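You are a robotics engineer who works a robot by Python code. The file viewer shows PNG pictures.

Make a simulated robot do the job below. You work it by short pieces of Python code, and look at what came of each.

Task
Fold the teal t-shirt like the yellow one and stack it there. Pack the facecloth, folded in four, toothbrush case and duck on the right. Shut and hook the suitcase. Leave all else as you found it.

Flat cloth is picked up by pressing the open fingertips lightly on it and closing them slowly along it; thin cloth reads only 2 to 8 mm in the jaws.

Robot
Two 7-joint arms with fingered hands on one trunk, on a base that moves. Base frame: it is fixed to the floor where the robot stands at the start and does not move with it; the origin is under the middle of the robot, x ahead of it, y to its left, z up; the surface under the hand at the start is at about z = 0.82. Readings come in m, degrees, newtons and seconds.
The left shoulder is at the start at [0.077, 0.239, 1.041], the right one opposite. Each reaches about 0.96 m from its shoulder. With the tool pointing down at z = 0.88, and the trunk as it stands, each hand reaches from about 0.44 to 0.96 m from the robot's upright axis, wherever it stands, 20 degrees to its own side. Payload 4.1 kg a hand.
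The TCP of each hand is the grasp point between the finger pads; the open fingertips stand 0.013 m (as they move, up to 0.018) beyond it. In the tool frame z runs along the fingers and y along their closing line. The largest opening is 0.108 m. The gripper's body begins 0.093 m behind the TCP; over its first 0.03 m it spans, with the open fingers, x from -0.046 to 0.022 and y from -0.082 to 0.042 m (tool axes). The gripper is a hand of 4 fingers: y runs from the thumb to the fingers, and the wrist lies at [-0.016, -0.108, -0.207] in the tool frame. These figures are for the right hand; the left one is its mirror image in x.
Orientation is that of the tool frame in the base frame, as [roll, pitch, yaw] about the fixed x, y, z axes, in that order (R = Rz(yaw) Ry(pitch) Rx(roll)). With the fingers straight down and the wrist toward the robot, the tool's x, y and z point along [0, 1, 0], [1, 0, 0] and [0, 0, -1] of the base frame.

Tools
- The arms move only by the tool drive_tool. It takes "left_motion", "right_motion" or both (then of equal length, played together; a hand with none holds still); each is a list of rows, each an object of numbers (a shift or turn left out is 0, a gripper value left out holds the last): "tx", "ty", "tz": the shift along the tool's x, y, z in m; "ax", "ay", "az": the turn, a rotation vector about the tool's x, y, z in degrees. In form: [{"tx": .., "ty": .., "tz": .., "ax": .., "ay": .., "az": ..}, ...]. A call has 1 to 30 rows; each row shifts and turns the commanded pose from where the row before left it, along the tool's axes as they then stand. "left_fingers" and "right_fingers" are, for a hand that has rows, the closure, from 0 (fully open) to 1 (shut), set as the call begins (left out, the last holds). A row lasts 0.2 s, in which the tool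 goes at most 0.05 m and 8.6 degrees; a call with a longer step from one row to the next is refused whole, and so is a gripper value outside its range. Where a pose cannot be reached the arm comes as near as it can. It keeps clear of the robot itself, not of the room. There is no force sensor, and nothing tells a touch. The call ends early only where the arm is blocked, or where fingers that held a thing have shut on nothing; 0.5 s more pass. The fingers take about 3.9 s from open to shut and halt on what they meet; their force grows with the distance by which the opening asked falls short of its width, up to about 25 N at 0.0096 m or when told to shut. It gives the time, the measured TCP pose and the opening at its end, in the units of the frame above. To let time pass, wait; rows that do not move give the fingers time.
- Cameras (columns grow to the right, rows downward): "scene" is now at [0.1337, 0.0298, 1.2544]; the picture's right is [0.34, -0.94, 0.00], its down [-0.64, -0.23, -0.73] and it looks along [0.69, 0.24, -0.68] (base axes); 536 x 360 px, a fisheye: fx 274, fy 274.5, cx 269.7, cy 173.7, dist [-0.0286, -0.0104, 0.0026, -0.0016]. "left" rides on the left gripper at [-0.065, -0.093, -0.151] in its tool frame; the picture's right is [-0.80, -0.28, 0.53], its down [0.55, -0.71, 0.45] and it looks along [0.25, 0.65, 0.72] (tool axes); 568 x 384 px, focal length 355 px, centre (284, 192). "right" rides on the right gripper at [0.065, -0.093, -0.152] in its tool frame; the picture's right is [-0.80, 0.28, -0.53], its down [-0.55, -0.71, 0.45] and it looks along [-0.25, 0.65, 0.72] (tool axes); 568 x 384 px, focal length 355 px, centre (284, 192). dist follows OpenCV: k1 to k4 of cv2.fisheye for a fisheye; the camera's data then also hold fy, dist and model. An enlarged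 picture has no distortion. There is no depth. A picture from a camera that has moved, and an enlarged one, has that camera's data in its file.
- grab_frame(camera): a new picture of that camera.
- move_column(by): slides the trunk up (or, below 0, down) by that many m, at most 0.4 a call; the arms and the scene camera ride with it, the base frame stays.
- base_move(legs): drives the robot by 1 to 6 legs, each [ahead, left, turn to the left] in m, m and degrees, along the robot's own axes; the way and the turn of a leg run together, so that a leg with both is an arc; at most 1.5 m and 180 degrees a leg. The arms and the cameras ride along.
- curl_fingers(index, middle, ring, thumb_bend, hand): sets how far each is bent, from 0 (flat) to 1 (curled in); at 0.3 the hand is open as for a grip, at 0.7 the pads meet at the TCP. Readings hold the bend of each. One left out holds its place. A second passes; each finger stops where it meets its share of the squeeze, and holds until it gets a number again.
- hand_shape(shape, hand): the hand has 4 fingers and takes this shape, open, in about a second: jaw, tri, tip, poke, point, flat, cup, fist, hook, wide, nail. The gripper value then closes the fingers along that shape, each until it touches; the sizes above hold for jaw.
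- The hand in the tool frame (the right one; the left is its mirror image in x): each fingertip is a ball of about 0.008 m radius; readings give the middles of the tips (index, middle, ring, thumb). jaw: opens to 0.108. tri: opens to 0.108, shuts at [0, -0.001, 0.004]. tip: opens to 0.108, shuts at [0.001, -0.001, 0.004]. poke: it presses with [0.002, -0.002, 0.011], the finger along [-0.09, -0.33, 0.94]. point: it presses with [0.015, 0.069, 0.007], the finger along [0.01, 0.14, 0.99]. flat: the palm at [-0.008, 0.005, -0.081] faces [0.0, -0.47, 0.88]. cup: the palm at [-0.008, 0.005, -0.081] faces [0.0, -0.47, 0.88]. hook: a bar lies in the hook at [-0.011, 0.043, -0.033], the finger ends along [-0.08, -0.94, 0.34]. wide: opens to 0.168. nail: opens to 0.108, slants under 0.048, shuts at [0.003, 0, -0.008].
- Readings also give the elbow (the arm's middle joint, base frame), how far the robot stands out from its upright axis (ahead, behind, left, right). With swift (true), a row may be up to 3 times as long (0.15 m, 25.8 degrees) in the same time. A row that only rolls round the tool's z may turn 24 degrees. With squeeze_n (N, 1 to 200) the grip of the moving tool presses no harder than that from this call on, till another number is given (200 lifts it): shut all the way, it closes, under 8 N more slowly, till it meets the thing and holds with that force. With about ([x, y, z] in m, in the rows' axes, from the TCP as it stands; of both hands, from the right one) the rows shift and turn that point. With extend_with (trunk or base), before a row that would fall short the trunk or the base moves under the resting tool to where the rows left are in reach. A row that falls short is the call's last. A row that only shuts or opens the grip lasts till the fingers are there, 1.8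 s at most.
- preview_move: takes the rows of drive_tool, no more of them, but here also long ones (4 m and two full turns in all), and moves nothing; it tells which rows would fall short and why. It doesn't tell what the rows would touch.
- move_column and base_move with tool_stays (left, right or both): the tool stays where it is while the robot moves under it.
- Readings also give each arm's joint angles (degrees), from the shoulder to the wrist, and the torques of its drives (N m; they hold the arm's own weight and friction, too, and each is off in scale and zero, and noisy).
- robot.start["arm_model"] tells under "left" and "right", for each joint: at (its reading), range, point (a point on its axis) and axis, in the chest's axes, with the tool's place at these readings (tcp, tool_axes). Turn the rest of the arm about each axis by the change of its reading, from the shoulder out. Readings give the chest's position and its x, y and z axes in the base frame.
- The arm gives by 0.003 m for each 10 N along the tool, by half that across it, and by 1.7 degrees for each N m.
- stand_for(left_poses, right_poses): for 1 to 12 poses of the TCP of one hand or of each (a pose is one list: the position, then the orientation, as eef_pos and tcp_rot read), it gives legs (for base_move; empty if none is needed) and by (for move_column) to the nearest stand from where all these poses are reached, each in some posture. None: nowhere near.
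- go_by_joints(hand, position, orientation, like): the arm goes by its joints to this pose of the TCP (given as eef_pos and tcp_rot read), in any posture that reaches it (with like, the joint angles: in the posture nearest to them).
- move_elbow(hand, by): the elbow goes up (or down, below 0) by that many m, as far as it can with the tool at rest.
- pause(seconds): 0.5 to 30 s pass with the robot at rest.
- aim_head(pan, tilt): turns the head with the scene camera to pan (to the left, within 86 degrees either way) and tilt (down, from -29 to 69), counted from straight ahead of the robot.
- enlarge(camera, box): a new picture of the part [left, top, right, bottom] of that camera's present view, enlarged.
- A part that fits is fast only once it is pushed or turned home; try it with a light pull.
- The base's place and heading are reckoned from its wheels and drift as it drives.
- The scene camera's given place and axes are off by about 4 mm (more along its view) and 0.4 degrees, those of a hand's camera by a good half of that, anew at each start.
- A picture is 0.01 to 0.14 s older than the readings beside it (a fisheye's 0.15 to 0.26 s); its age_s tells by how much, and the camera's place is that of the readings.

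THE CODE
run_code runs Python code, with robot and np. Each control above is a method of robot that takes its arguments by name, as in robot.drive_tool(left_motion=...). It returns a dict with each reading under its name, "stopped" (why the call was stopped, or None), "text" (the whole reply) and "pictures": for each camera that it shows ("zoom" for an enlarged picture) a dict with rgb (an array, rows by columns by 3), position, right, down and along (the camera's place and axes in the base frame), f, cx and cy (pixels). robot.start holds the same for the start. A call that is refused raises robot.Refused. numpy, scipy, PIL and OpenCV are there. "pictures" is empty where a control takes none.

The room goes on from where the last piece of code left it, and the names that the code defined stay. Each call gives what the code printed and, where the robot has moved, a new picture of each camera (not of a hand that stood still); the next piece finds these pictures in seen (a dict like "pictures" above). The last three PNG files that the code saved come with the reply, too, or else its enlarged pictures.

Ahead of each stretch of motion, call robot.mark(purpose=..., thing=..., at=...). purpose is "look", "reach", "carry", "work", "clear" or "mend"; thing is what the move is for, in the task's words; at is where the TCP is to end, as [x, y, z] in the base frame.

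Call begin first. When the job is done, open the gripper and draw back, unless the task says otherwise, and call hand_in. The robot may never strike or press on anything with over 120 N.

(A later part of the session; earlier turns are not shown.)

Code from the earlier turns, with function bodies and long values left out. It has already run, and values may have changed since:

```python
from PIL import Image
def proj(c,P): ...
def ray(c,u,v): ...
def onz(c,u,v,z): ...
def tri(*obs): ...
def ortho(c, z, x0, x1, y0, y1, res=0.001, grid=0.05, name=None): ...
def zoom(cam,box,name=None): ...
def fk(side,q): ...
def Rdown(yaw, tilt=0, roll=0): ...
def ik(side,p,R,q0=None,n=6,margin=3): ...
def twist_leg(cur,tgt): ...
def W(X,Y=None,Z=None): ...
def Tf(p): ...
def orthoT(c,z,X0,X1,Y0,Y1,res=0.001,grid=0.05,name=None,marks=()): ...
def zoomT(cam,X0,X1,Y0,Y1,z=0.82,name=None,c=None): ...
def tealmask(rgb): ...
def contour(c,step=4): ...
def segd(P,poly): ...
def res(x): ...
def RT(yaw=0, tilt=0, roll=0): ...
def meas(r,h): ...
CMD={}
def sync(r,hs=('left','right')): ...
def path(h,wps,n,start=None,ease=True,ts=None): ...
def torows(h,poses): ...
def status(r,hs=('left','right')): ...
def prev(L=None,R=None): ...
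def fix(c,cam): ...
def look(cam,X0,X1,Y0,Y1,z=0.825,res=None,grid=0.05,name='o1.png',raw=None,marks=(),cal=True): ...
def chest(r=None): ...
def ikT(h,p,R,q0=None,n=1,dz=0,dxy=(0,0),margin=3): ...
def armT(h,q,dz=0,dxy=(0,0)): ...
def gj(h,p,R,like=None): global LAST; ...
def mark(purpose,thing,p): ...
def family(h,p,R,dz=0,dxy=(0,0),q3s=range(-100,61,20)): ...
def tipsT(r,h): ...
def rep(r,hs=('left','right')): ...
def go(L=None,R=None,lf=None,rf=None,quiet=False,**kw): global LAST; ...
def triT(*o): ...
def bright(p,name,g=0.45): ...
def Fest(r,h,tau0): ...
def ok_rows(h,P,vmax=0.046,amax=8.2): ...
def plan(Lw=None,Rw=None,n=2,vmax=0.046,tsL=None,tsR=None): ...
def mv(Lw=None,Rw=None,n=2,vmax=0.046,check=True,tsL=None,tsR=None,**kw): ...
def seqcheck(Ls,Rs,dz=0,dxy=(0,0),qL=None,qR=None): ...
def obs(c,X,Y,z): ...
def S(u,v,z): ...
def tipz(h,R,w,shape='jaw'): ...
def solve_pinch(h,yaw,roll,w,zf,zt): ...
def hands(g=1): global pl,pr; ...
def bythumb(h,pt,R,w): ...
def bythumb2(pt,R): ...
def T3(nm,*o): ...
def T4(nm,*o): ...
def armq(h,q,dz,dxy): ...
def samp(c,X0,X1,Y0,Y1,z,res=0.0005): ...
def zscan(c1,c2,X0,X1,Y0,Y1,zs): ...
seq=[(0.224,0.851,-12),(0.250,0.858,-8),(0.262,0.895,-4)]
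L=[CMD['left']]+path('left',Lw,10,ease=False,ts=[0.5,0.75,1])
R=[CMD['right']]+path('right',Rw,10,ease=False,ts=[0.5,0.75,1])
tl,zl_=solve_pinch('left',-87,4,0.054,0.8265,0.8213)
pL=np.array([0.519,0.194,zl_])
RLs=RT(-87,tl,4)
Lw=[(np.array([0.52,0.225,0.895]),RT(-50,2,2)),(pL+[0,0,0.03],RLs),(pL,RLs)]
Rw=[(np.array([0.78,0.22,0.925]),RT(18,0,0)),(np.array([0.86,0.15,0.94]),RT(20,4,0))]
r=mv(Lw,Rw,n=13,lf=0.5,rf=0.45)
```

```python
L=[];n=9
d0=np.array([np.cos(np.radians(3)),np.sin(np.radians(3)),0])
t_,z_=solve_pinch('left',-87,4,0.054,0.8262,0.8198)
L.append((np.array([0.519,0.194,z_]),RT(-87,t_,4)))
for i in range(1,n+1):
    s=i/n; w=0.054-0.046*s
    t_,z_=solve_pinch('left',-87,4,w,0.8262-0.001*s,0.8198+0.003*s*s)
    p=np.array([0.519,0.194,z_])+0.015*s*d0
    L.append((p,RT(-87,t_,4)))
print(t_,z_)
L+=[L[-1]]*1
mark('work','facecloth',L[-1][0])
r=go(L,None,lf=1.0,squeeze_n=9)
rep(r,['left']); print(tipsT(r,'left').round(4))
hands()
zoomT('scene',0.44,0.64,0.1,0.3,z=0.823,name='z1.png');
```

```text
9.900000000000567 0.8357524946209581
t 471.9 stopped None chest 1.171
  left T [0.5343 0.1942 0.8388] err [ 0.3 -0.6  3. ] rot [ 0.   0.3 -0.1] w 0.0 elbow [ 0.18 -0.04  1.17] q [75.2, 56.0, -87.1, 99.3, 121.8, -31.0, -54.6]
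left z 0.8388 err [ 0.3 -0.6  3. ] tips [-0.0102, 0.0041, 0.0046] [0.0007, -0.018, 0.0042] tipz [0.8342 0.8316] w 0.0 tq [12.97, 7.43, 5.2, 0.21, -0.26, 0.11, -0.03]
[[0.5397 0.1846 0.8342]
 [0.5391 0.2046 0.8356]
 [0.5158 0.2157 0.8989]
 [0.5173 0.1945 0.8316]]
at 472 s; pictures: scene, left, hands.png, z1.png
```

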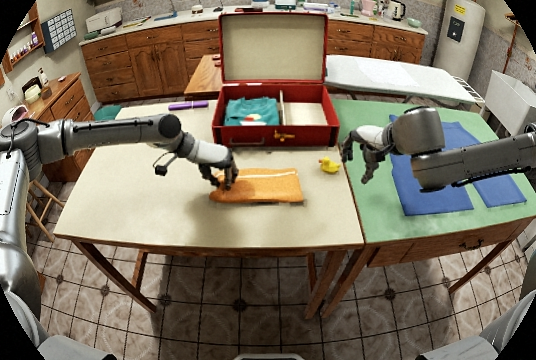

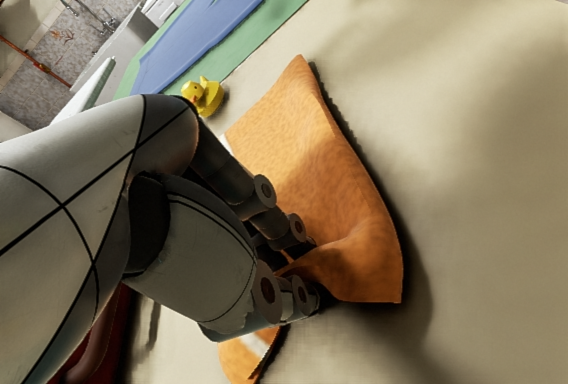

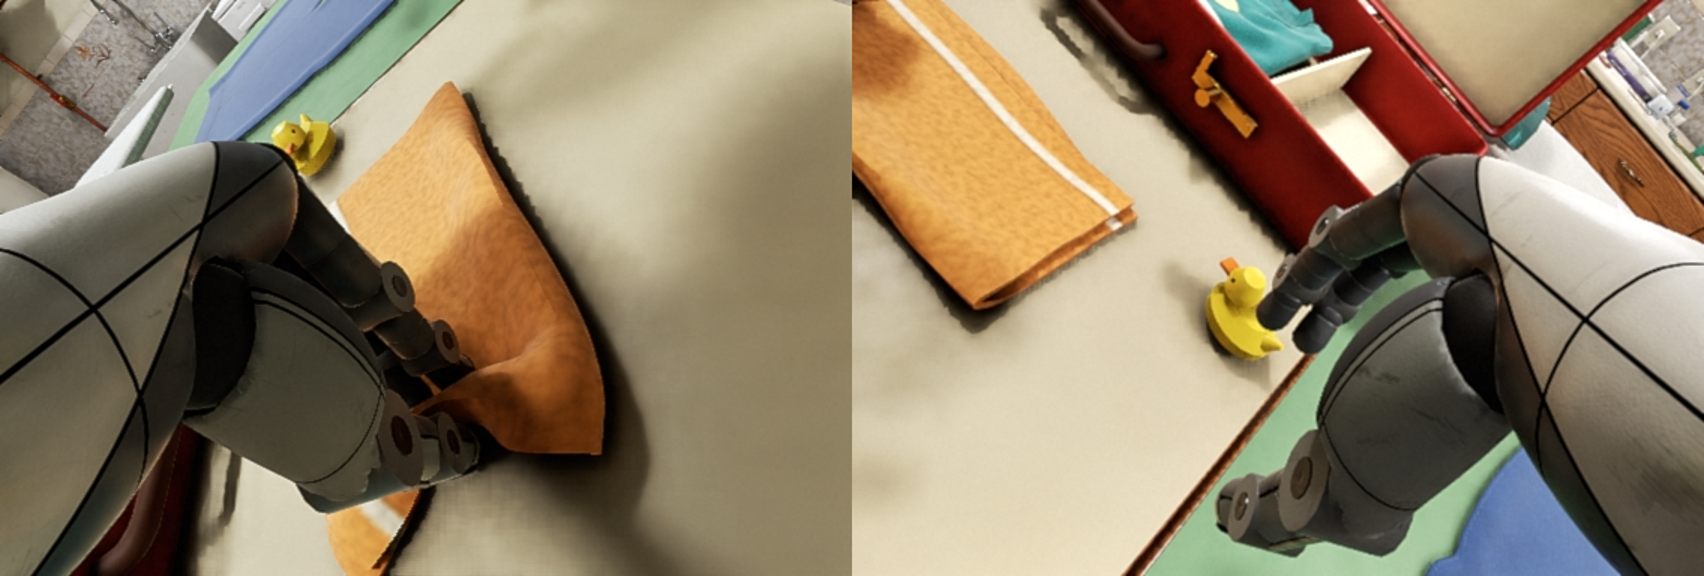

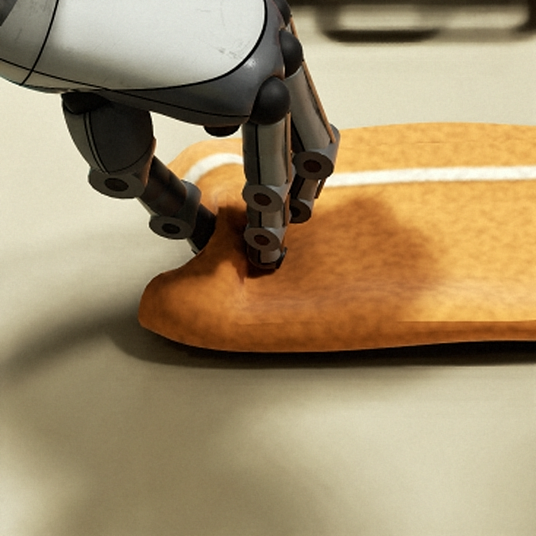

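```python
e=np.array([0.55,0.196,0.880])
mark('work','facecloth',e)
r=mv([(e,RT(-87,5,4))],n=4)
rep(r,['left'])
hands()
ps=look('scene',0.46,0.80,0.04,0.38,z=0.826,name='o1.png',grid=0.02,raw='raw1.png')
```

```text
t 473.3 stopped None chest 1.169
  left T [0.5504 0.195  0.8809] err [ 0.4 -1.   0.9] rot [-0.   0.1  0.1] w 0.0 elbow [ 0.2  -0.03  1.22] q [85.1, 55.5, -93.3, 102.7, 118.7, -31.4, -44.0]
left z 0.8809 err [ 0.4 -1.   0.9] tips [-0.0101, 0.0028, 0.0051] [0.0014, -0.0163, 0.0039] tipz [0.8754 0.8757] w 0.0 tq [15.82, 7.3, 7.77, -0.9, -0.35, 0.68, -0.1]
at 473 s; pictures: scene, left, hands.png, raw1.png, o1.png
```

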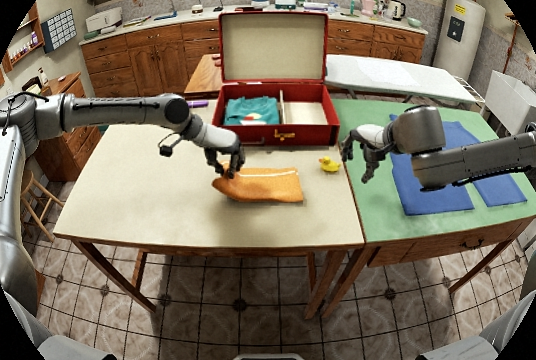

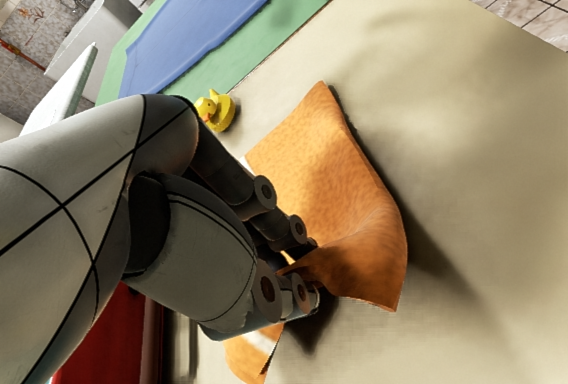

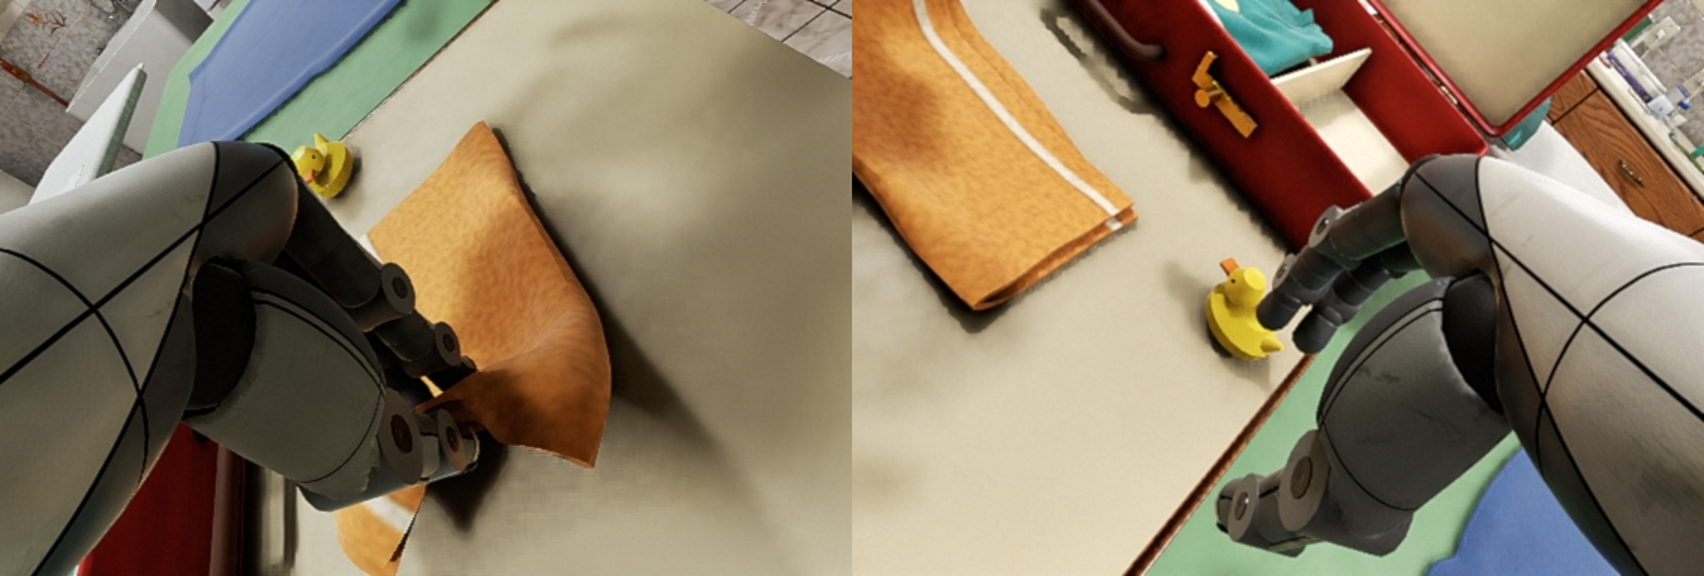

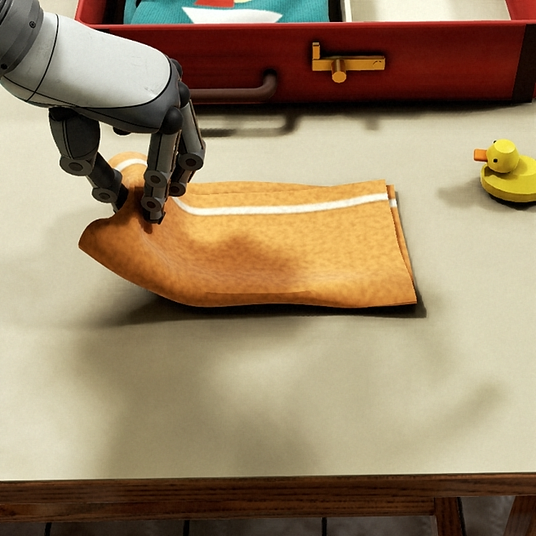

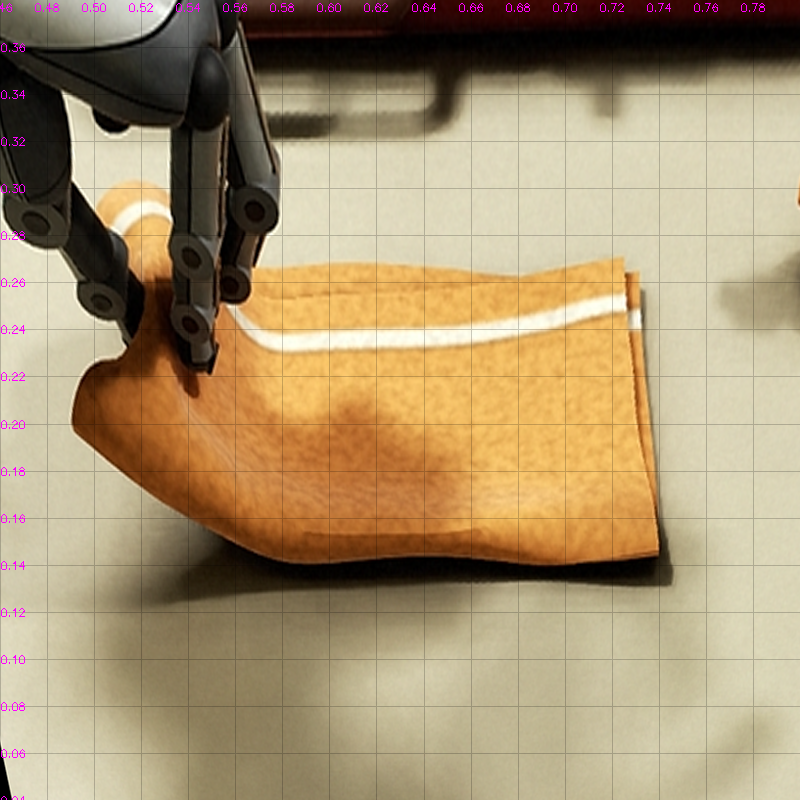

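```python
seq=[(0.588,0.900,0),(0.635,0.897,-8),(0.668,0.872,-15),(0.679,0.854,-18)]
Lw=[(np.array([x,0.196+0.045*(x-0.55),z]),RT(-87,t,4)) for x,z,t in seq]
mark('work','facecloth',Lw[-1][0])
r=mv(Lw,n=11)
rep(r,['left'])
hands()
ps=look('scene',0.52,0.86,0.04,0.38,z=0.826,name='o1.png',grid=0.02,raw='raw1.png')
```

```text
t 476.9 stopped None chest 1.17
  left T [0.6799 0.2008 0.8543] err [ 0.9 -1.   0.3] rot [-0.1  0.1 -0. ] w 0.0 elbow [0.39 0.03 1.26] q [100.5, 27.4, -108.9, 90.7, 105.1, -36.9, -12.8]
left z 0.8543 err [ 0.9 -1.   0.3] tips [-0.0101, 0.0039, 0.0052] [0.0008, -0.0169, 0.0055] tipz [0.8474 0.8543] w 0.0 tq [16.8, 8.39, 5.88, -2.75, -0.61, 0.4, -0.04]
at 477 s; pictures: scene, left, hands.png, raw1.png, o1.png
```

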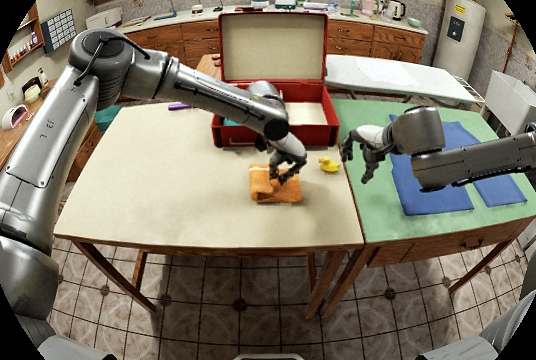

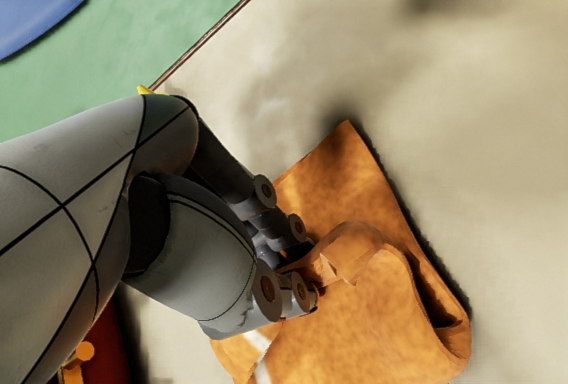

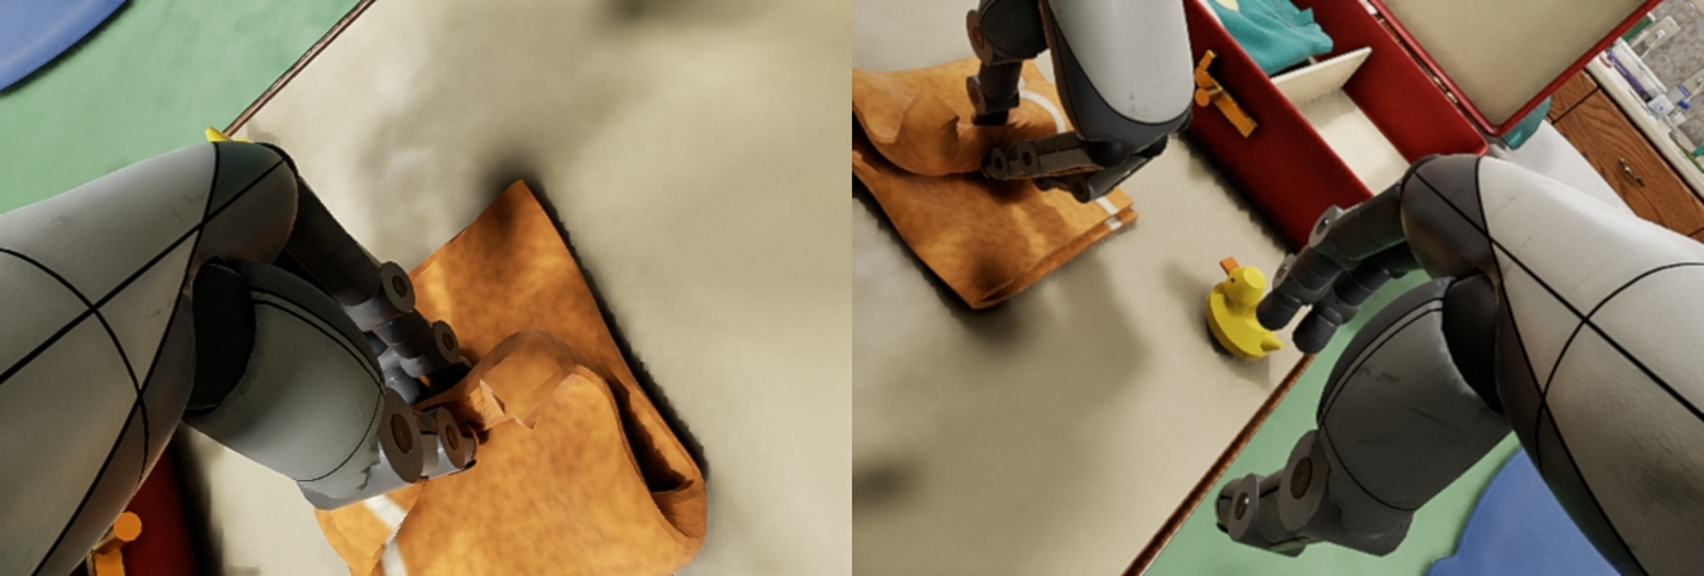

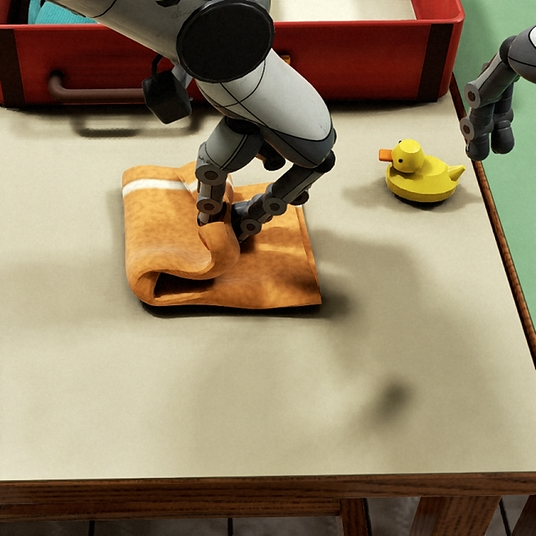

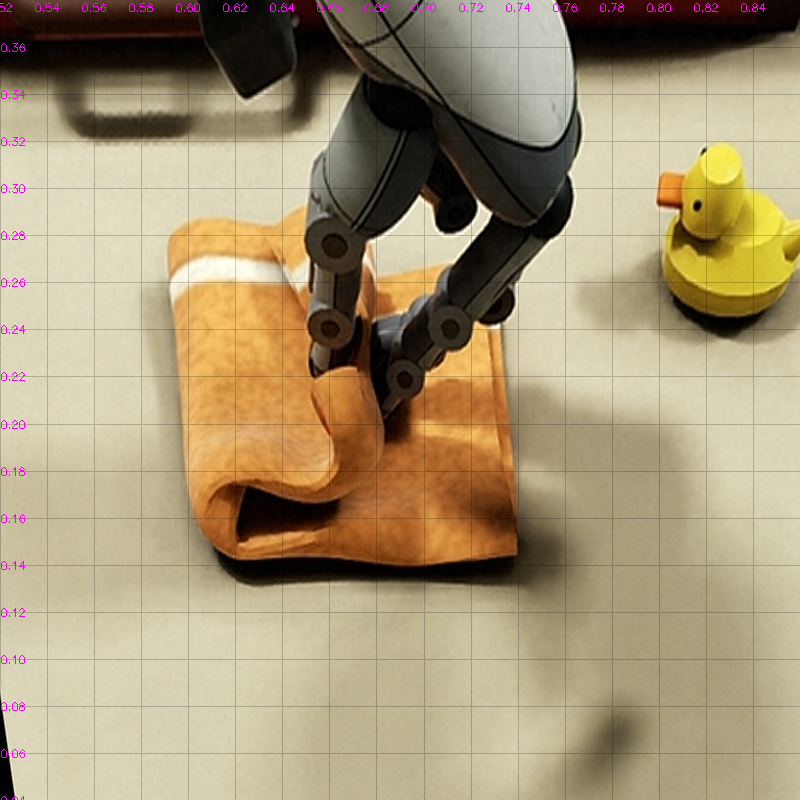

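```python
r=mv([(np.array([0.691,0.2015,0.852]),RT(-87,-18,4))],n=2,quiet=True)
seq=[(0.709,0.854,-10),(0.733,0.860,-6),(0.738,0.90,0)]
Lw=[(np.array([x,0.2015,z]),RT(-87,t,4)) for x,z,t in seq]
mark('clear','facecloth',Lw[-1][0])
L=[CMD['left']]+path('left',Lw,10,ease=False,ts=[0.5,0.75,1])
r=go(L,None,lf=0.66)
hands()
ps=look('scene',0.52,0.86,0.04,0.38,z=0.826,name='o1.png',grid=0.02,raw='raw1.png')
```

```text
t 481.1 stopped None chest 1.17
  left T [0.7376 0.2007 0.9004] err [-0.4 -0.8  0.4] rot [ 0.1 -0.1 -0.1] w 0.0378 elbow [0.36 0.03 1.25] q [97.2, 31.7, -99.9, 93.0, 107.8, -28.0, -17.6]
at 481 s; pictures: scene, left, hands.png, raw1.png, o1.png
```

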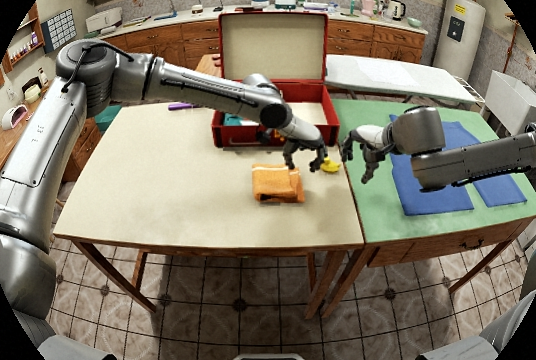

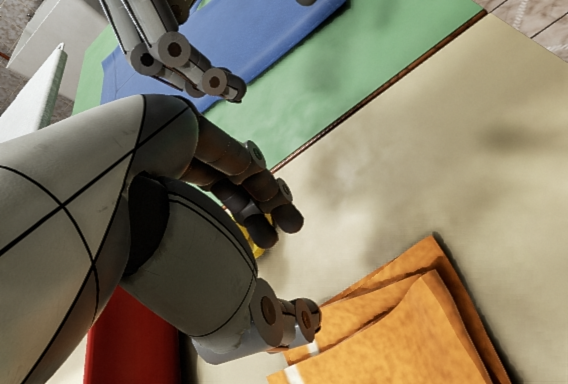

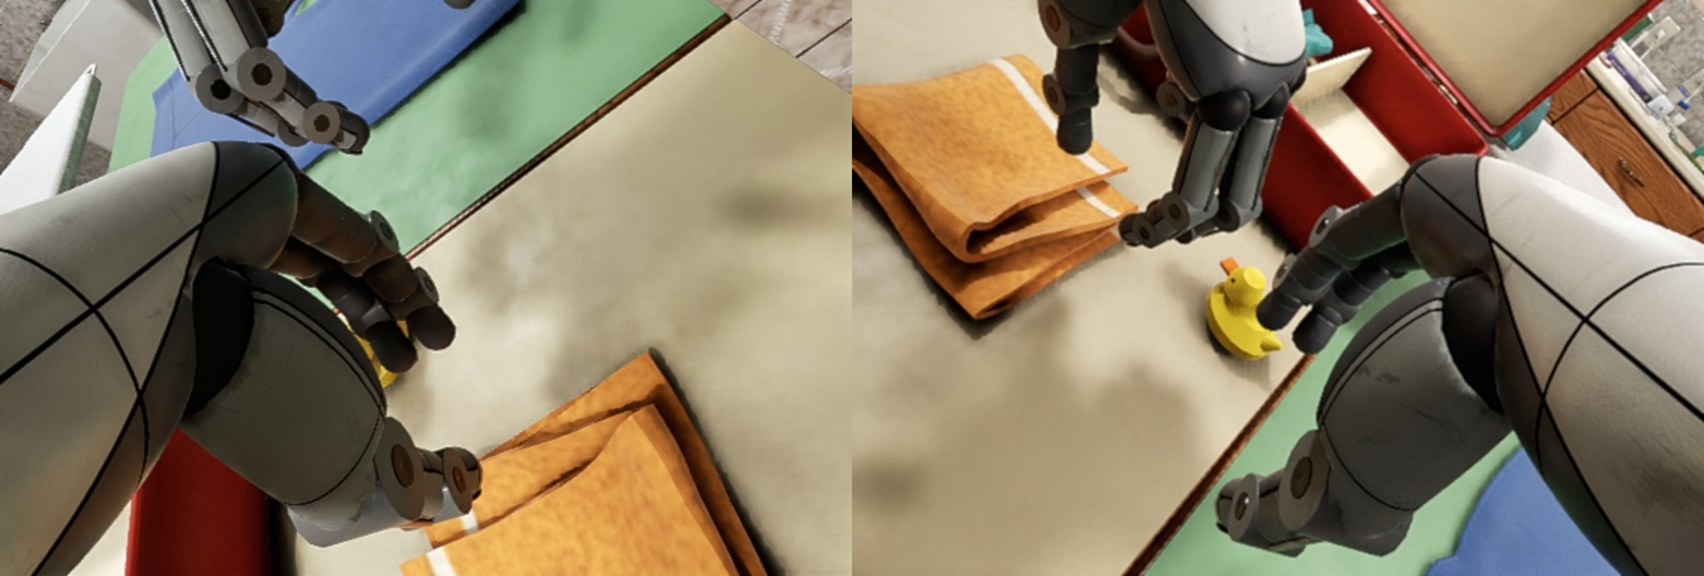

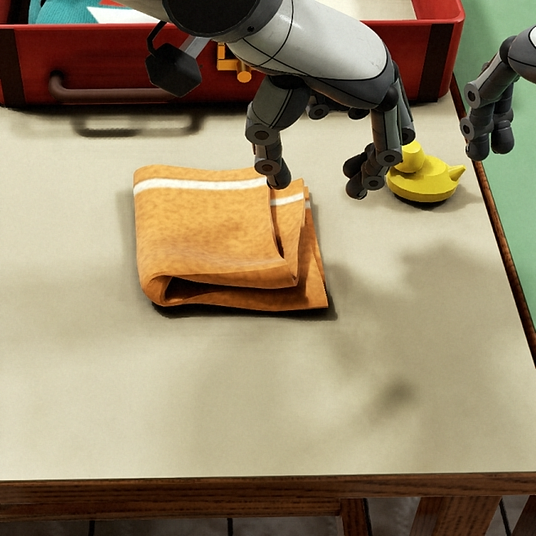

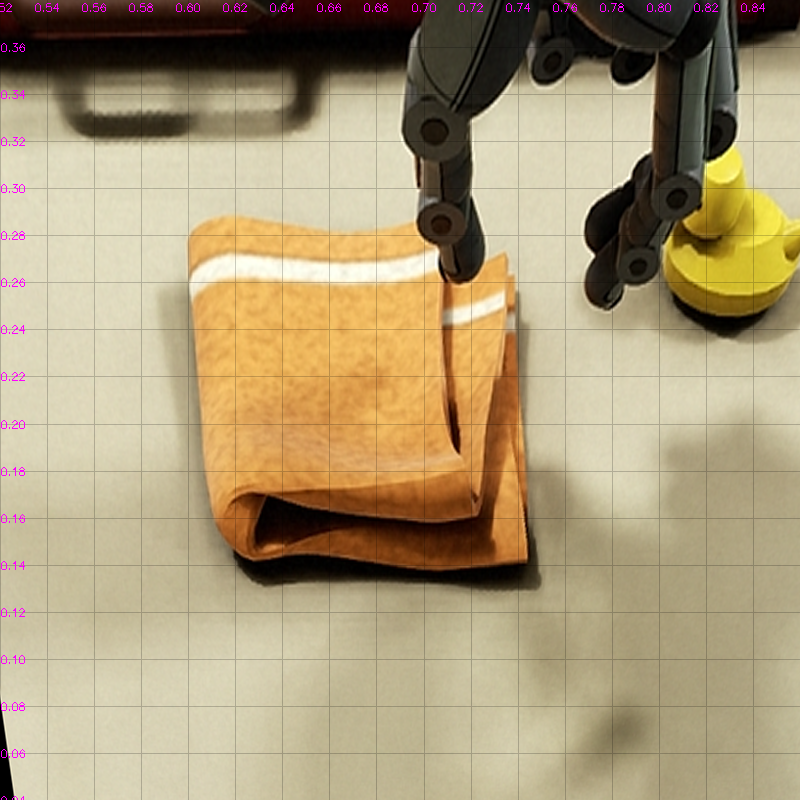

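```python
zr=zoom('right',[0,20,220,230]); zl=zoom('left',[240,210,540,384])
a=zoomT('scene',0.59,0.77,0.11,0.3,z=0.835); af=fix(a,'scene')
for im,n_ in ((a,'z1.png'),(zr,'z2.png'),(zl,'z3.png')):
    I=Image.fromarray(im['rgb']); I.resize((I.width*2,I.height*2),Image.LANCZOS).save(n_)
```

```text
at 481 s; pictures: z1.png, z2.png, z3.png
```

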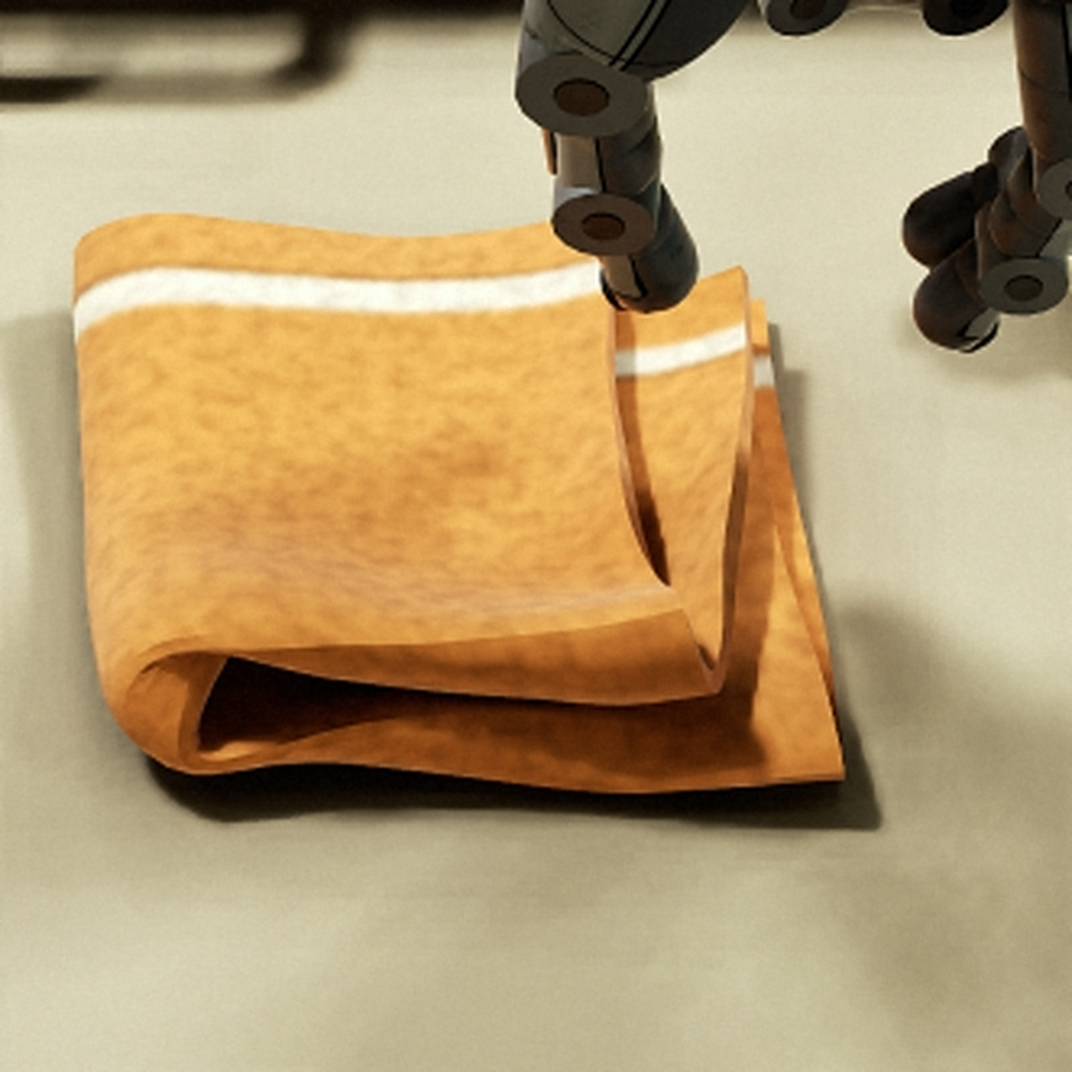

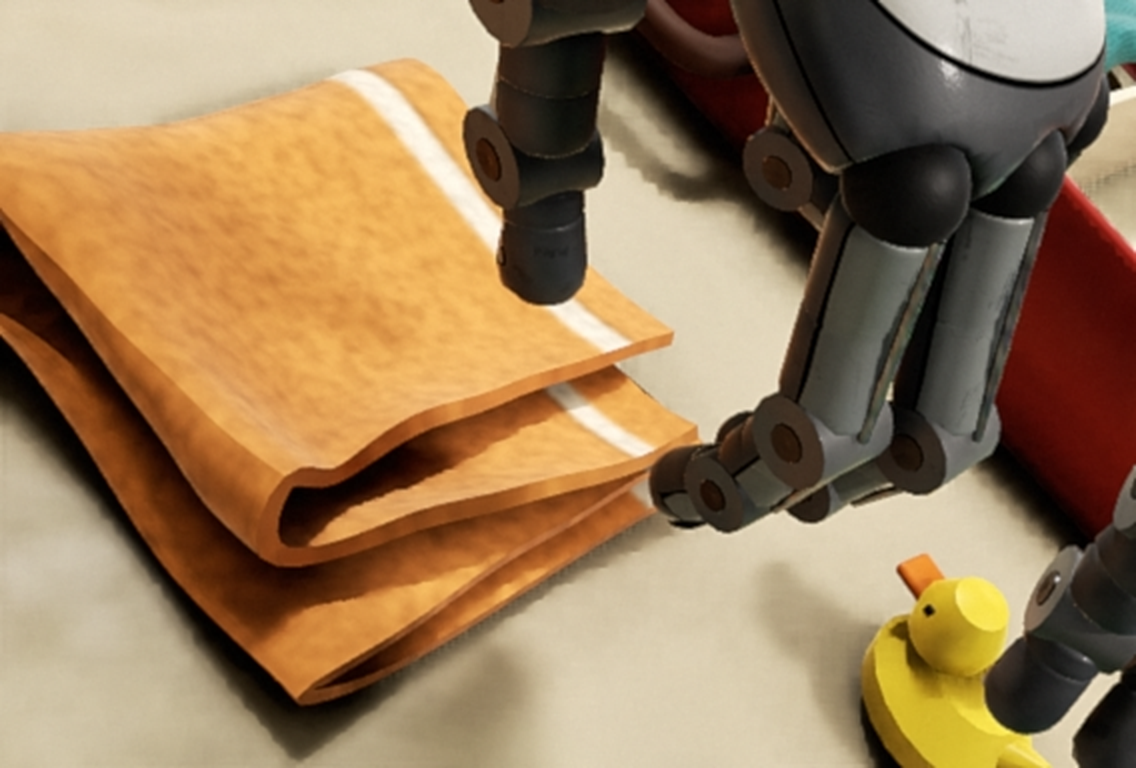

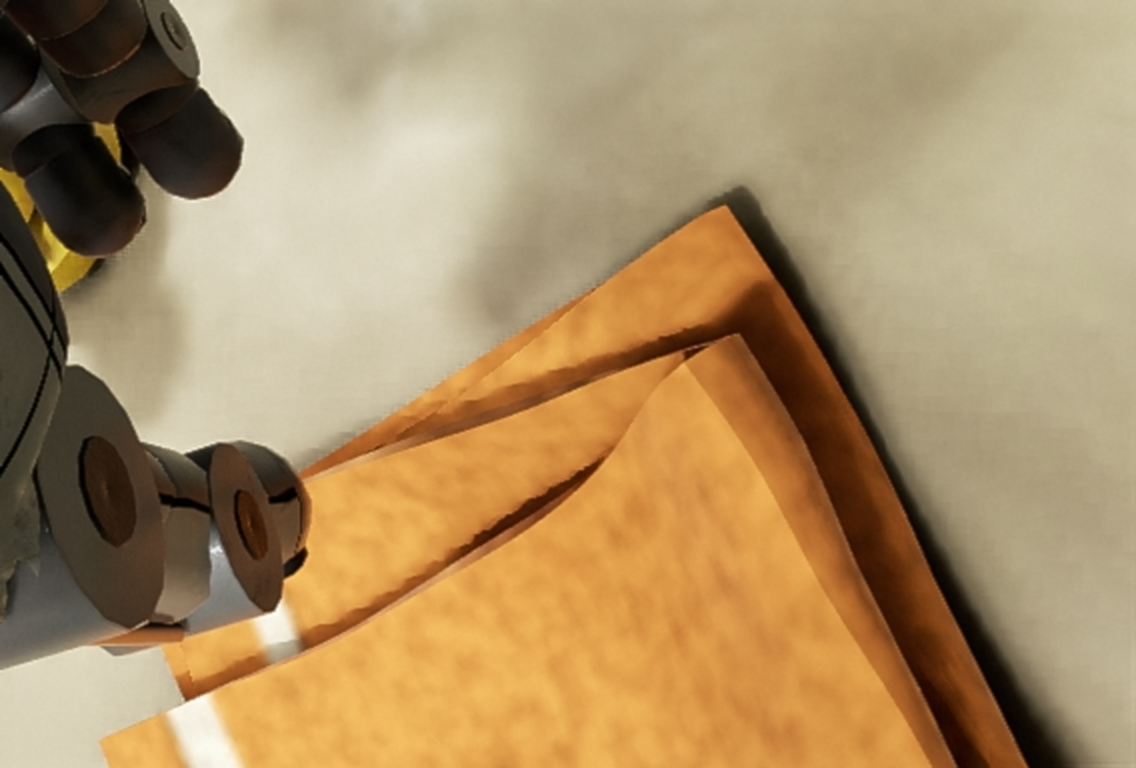

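```python
tr,zr_=solve_pinch('right',6,0,0.05,0.8340,0.8210); print(tr,zr_)
pR=np.array([0.688,0.1555,zr_]); RRs=RT(6,tr,0)
mark('reach','facecloth',pR)
Lw=[(np.array([0.62,0.22,0.95]),RT(-62,2,3)),(np.array([0.40,0.27,0.97]),RT(-15,5,0))]
Rw=[(np.array([0.82,0.14,0.93]),RT(17,6,0)),(np.array([0.70,0.152,0.89]),RT(8,tr,0)),(pR+[0,0,0.015],RRs),(pR,RRs)]
L=path('left',Lw,12); L+=[L[-1]]*3
R=[CMD['right']]*3+path('right',Rw,12)
prev(L,R)
r=go(L,R,lf=0.45,rf=0.535)
rep(r,['right']); print(tipsT(r,'right').round(4))
hands()
zoomT('scene',0.58,0.79,0.08,0.3,z=0.83,name='z1.png');
```

```text
12.2000000000006 0.8390116283641141
every row is in reach
left fingertips at the last pose, as now bent (base frame): [[0.909, 0.167, 0.969], [0.893, 0.174, 0.969], [0.862, 0.142, 1.029], [0.881, 0.121, 0.965]]
right fingertips at the last pose, as now bent (base frame): [[1.157, 0.043, 0.842], [1.175, 0.043, 0.843], [1.194, -0.013, 0.895], [1.171, -0.029, 0.828]]
t 485.1 stopped None chest 1.171
  left T [0.3998 0.2688 0.9699] err [-0.2 -1.2 -0.1] rot [ 0.  -0.3  0.2] w 0.0578 elbow [ 0.14 -0.1   1.28] q [92.4, 70.5, -105.9, 111.8, 50.1, -36.3, 71.4]
  right T [0.6845 0.155  0.8397] err [-3.5 -0.5  0.7] rot [ 0.1 -0.1 -0. ] w 0.0497 elbow [1.03 0.   1.14] q [76.8, 42.2, -105.1, 122.4, 14.3, -77.1, 115.1]
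right z 0.8397 err [-3.5 -0.5  0.7] tips [0.0097, 0.0334, 0.0052] [-0.0025, -0.033, 0.0029] tipz [0.8416 0.83  ] w 0.0497 tq [17.37, 5.15, 9.0, 2.51, -1.02, -0.22, 0.08]
[[0.6713 0.1876 0.8416]
 [0.6902 0.1887 0.8432]
 [0.7143 0.1384 0.8974]
 [0.6903 0.1238 0.83  ]]
at 485 s; pictures: scene, right, left, hands.png, z1.png
```

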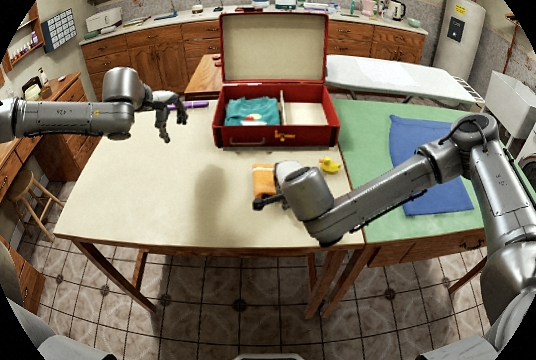

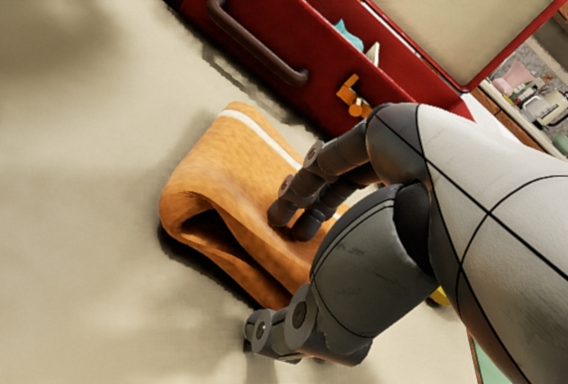

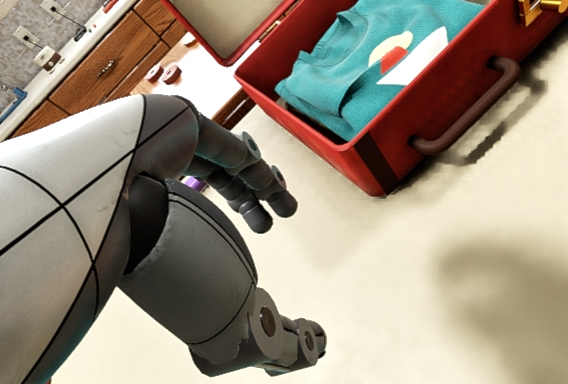

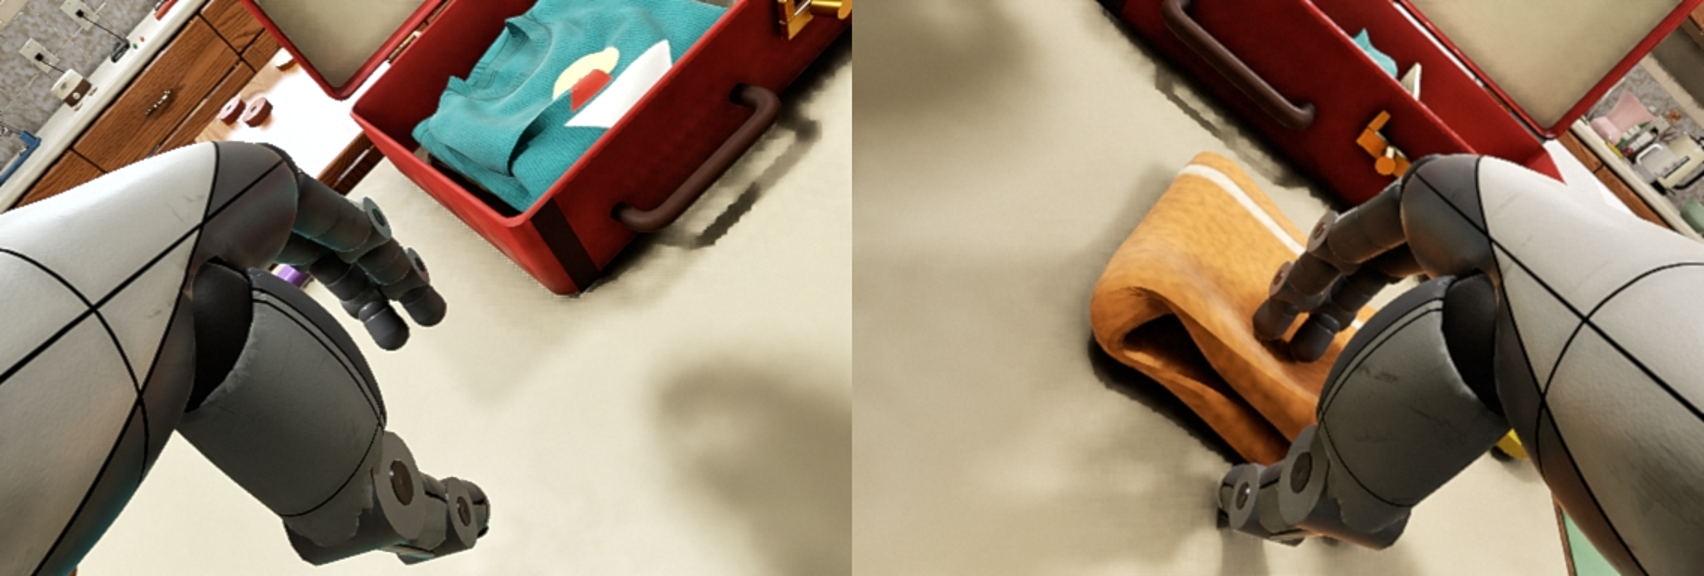

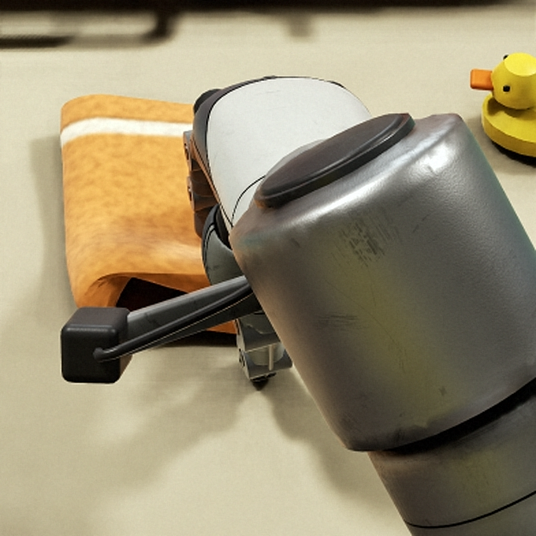

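```python
R=[];n=8
d0=np.array([-np.sin(np.radians(6)),np.cos(np.radians(6)),0])
for i in range(1,n+1):
    s=i/n; w=0.05-0.038*s
    t_,z_=solve_pinch('right',6,0,w,0.8338-0.001*s,0.8208+0.003*s*s)
    R.append((np.array([0.688,0.1555,z_])+0.014*s*d0,RT(6,t_,0)))
print(t_,z_)
R+=[R[-1]]*2
mark('work','facecloth',R[-1][0])
r=go(None,R,rf=1.0,squeeze_n=9)
rep(r,['right']); print(tipsT(r,'right').round(4))
a=zoom('right',[130,130,400,384]); bright(a,'z0.png',0.8)
e=np.array([0.689,0.178,0.885])
mark('carry','facecloth',e)
r=mv(Rw=[(e,RT(6,14,0))],n=4)
rep(r,['right'])
hands()
zoomT('scene',0.56,0.81,0.08,0.33,z=0.84,name='z1.png');
```

```text
20.60000000000072 0.8397098825090853
t 487.6 stopped None chest 1.17
  right T [0.6831 0.1688 0.8419] err [-3.4 -0.6  2.2] rot [-0.1  0.2  0.2] w 0.0011 elbow [1.03 0.   1.12] q [74.6, 41.2, -106.9, 120.3, 3.2, -80.2, 118.3]
right z 0.8419 err [-3.4 -0.6  2.2] tips [0.0102, 0.0033, 0.0046] [-0.0003, -0.0191, 0.0042] tipz [0.8388 0.8312] w 0.0011 tq [16.08, 5.71, 6.81, 2.7, -0.38, 0.27, 0.02]
[[0.6724 0.1724 0.8388]
 [0.6897 0.1807 0.8409]
 [0.7129 0.1436 0.8968]
 [0.685  0.1525 0.8312]]
t 489.9 stopped None chest 1.17
  right T [0.6872 0.1773 0.8844] err [-1.8 -0.7 -0.6] rot [ 0.  -0.1  0.2] w 0.0 elbow [1.04 0.   1.17] q [80.7, 44.7, -102.8, 123.4, 17.7, -76.5, 113.1]
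right z 0.8844 err [-1.8 -0.7 -0.6] tips [0.0103, 0.0018, 0.0031] [-0.0007, -0.0178, 0.0038] tipz [0.8818 0.8764] w 0.0 tq [19.01, 6.36, 10.33, 2.23, -1.5, -0.18, -0.02]
at 490 s; pictures: scene, right, z0.png, hands.png, z1.png
```

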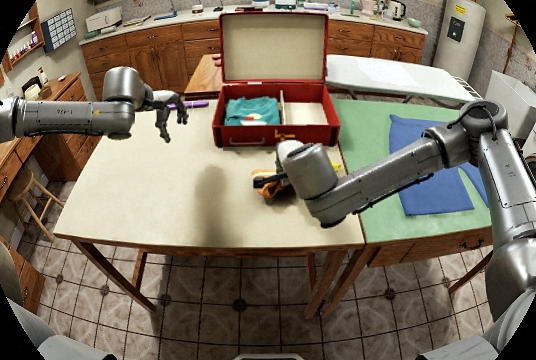

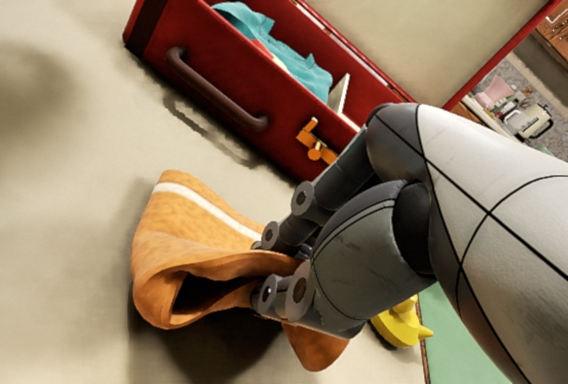

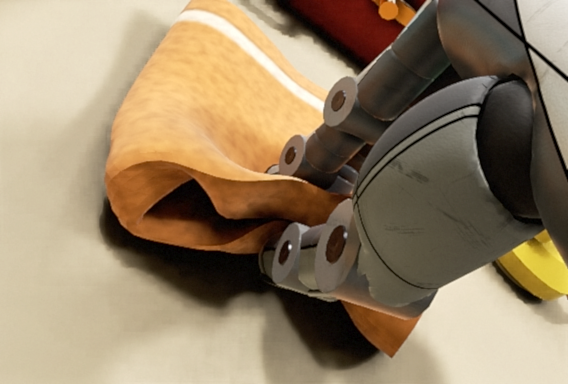

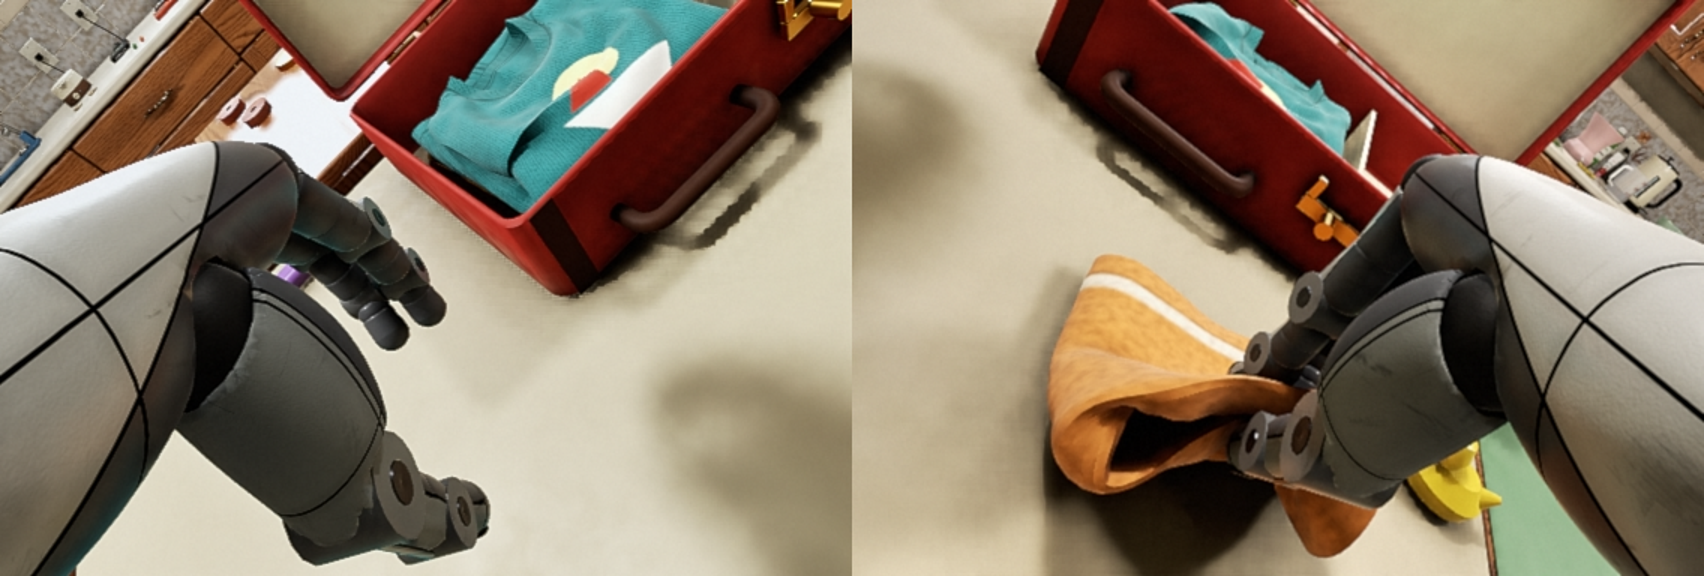

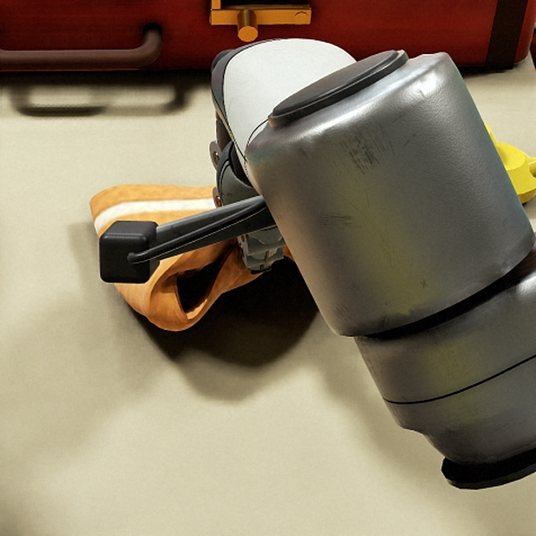

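```python
Rw=[(np.array([0.695,0.21,0.96]),RT(6,14,0)),(np.array([0.75,0.26,1.025]),RT(6,18,0)),(np.array([0.795,0.29,1.04]),RT(5,20,0))]
mark('carry','facecloth',(0.795,0.43,1.04))
r=mv(Rw=Rw,n=12)
a=zoom('scene',[260,70,380,190],'z1.png')
hands()
```

```text
t 493.5 stopped None chest 1.17
  right T [0.792  0.2884 1.0397] err [-3.  -1.6 -0.3] rot [-0.2  0.2 -0.2] w 0.0 elbow [ 1.12 -0.05  1.26] q [90.3, 62.2, -95.8, 116.9, 29.2, -58.8, 97.0]
at 494 s; pictures: scene, right, z1.png, hands.png
```

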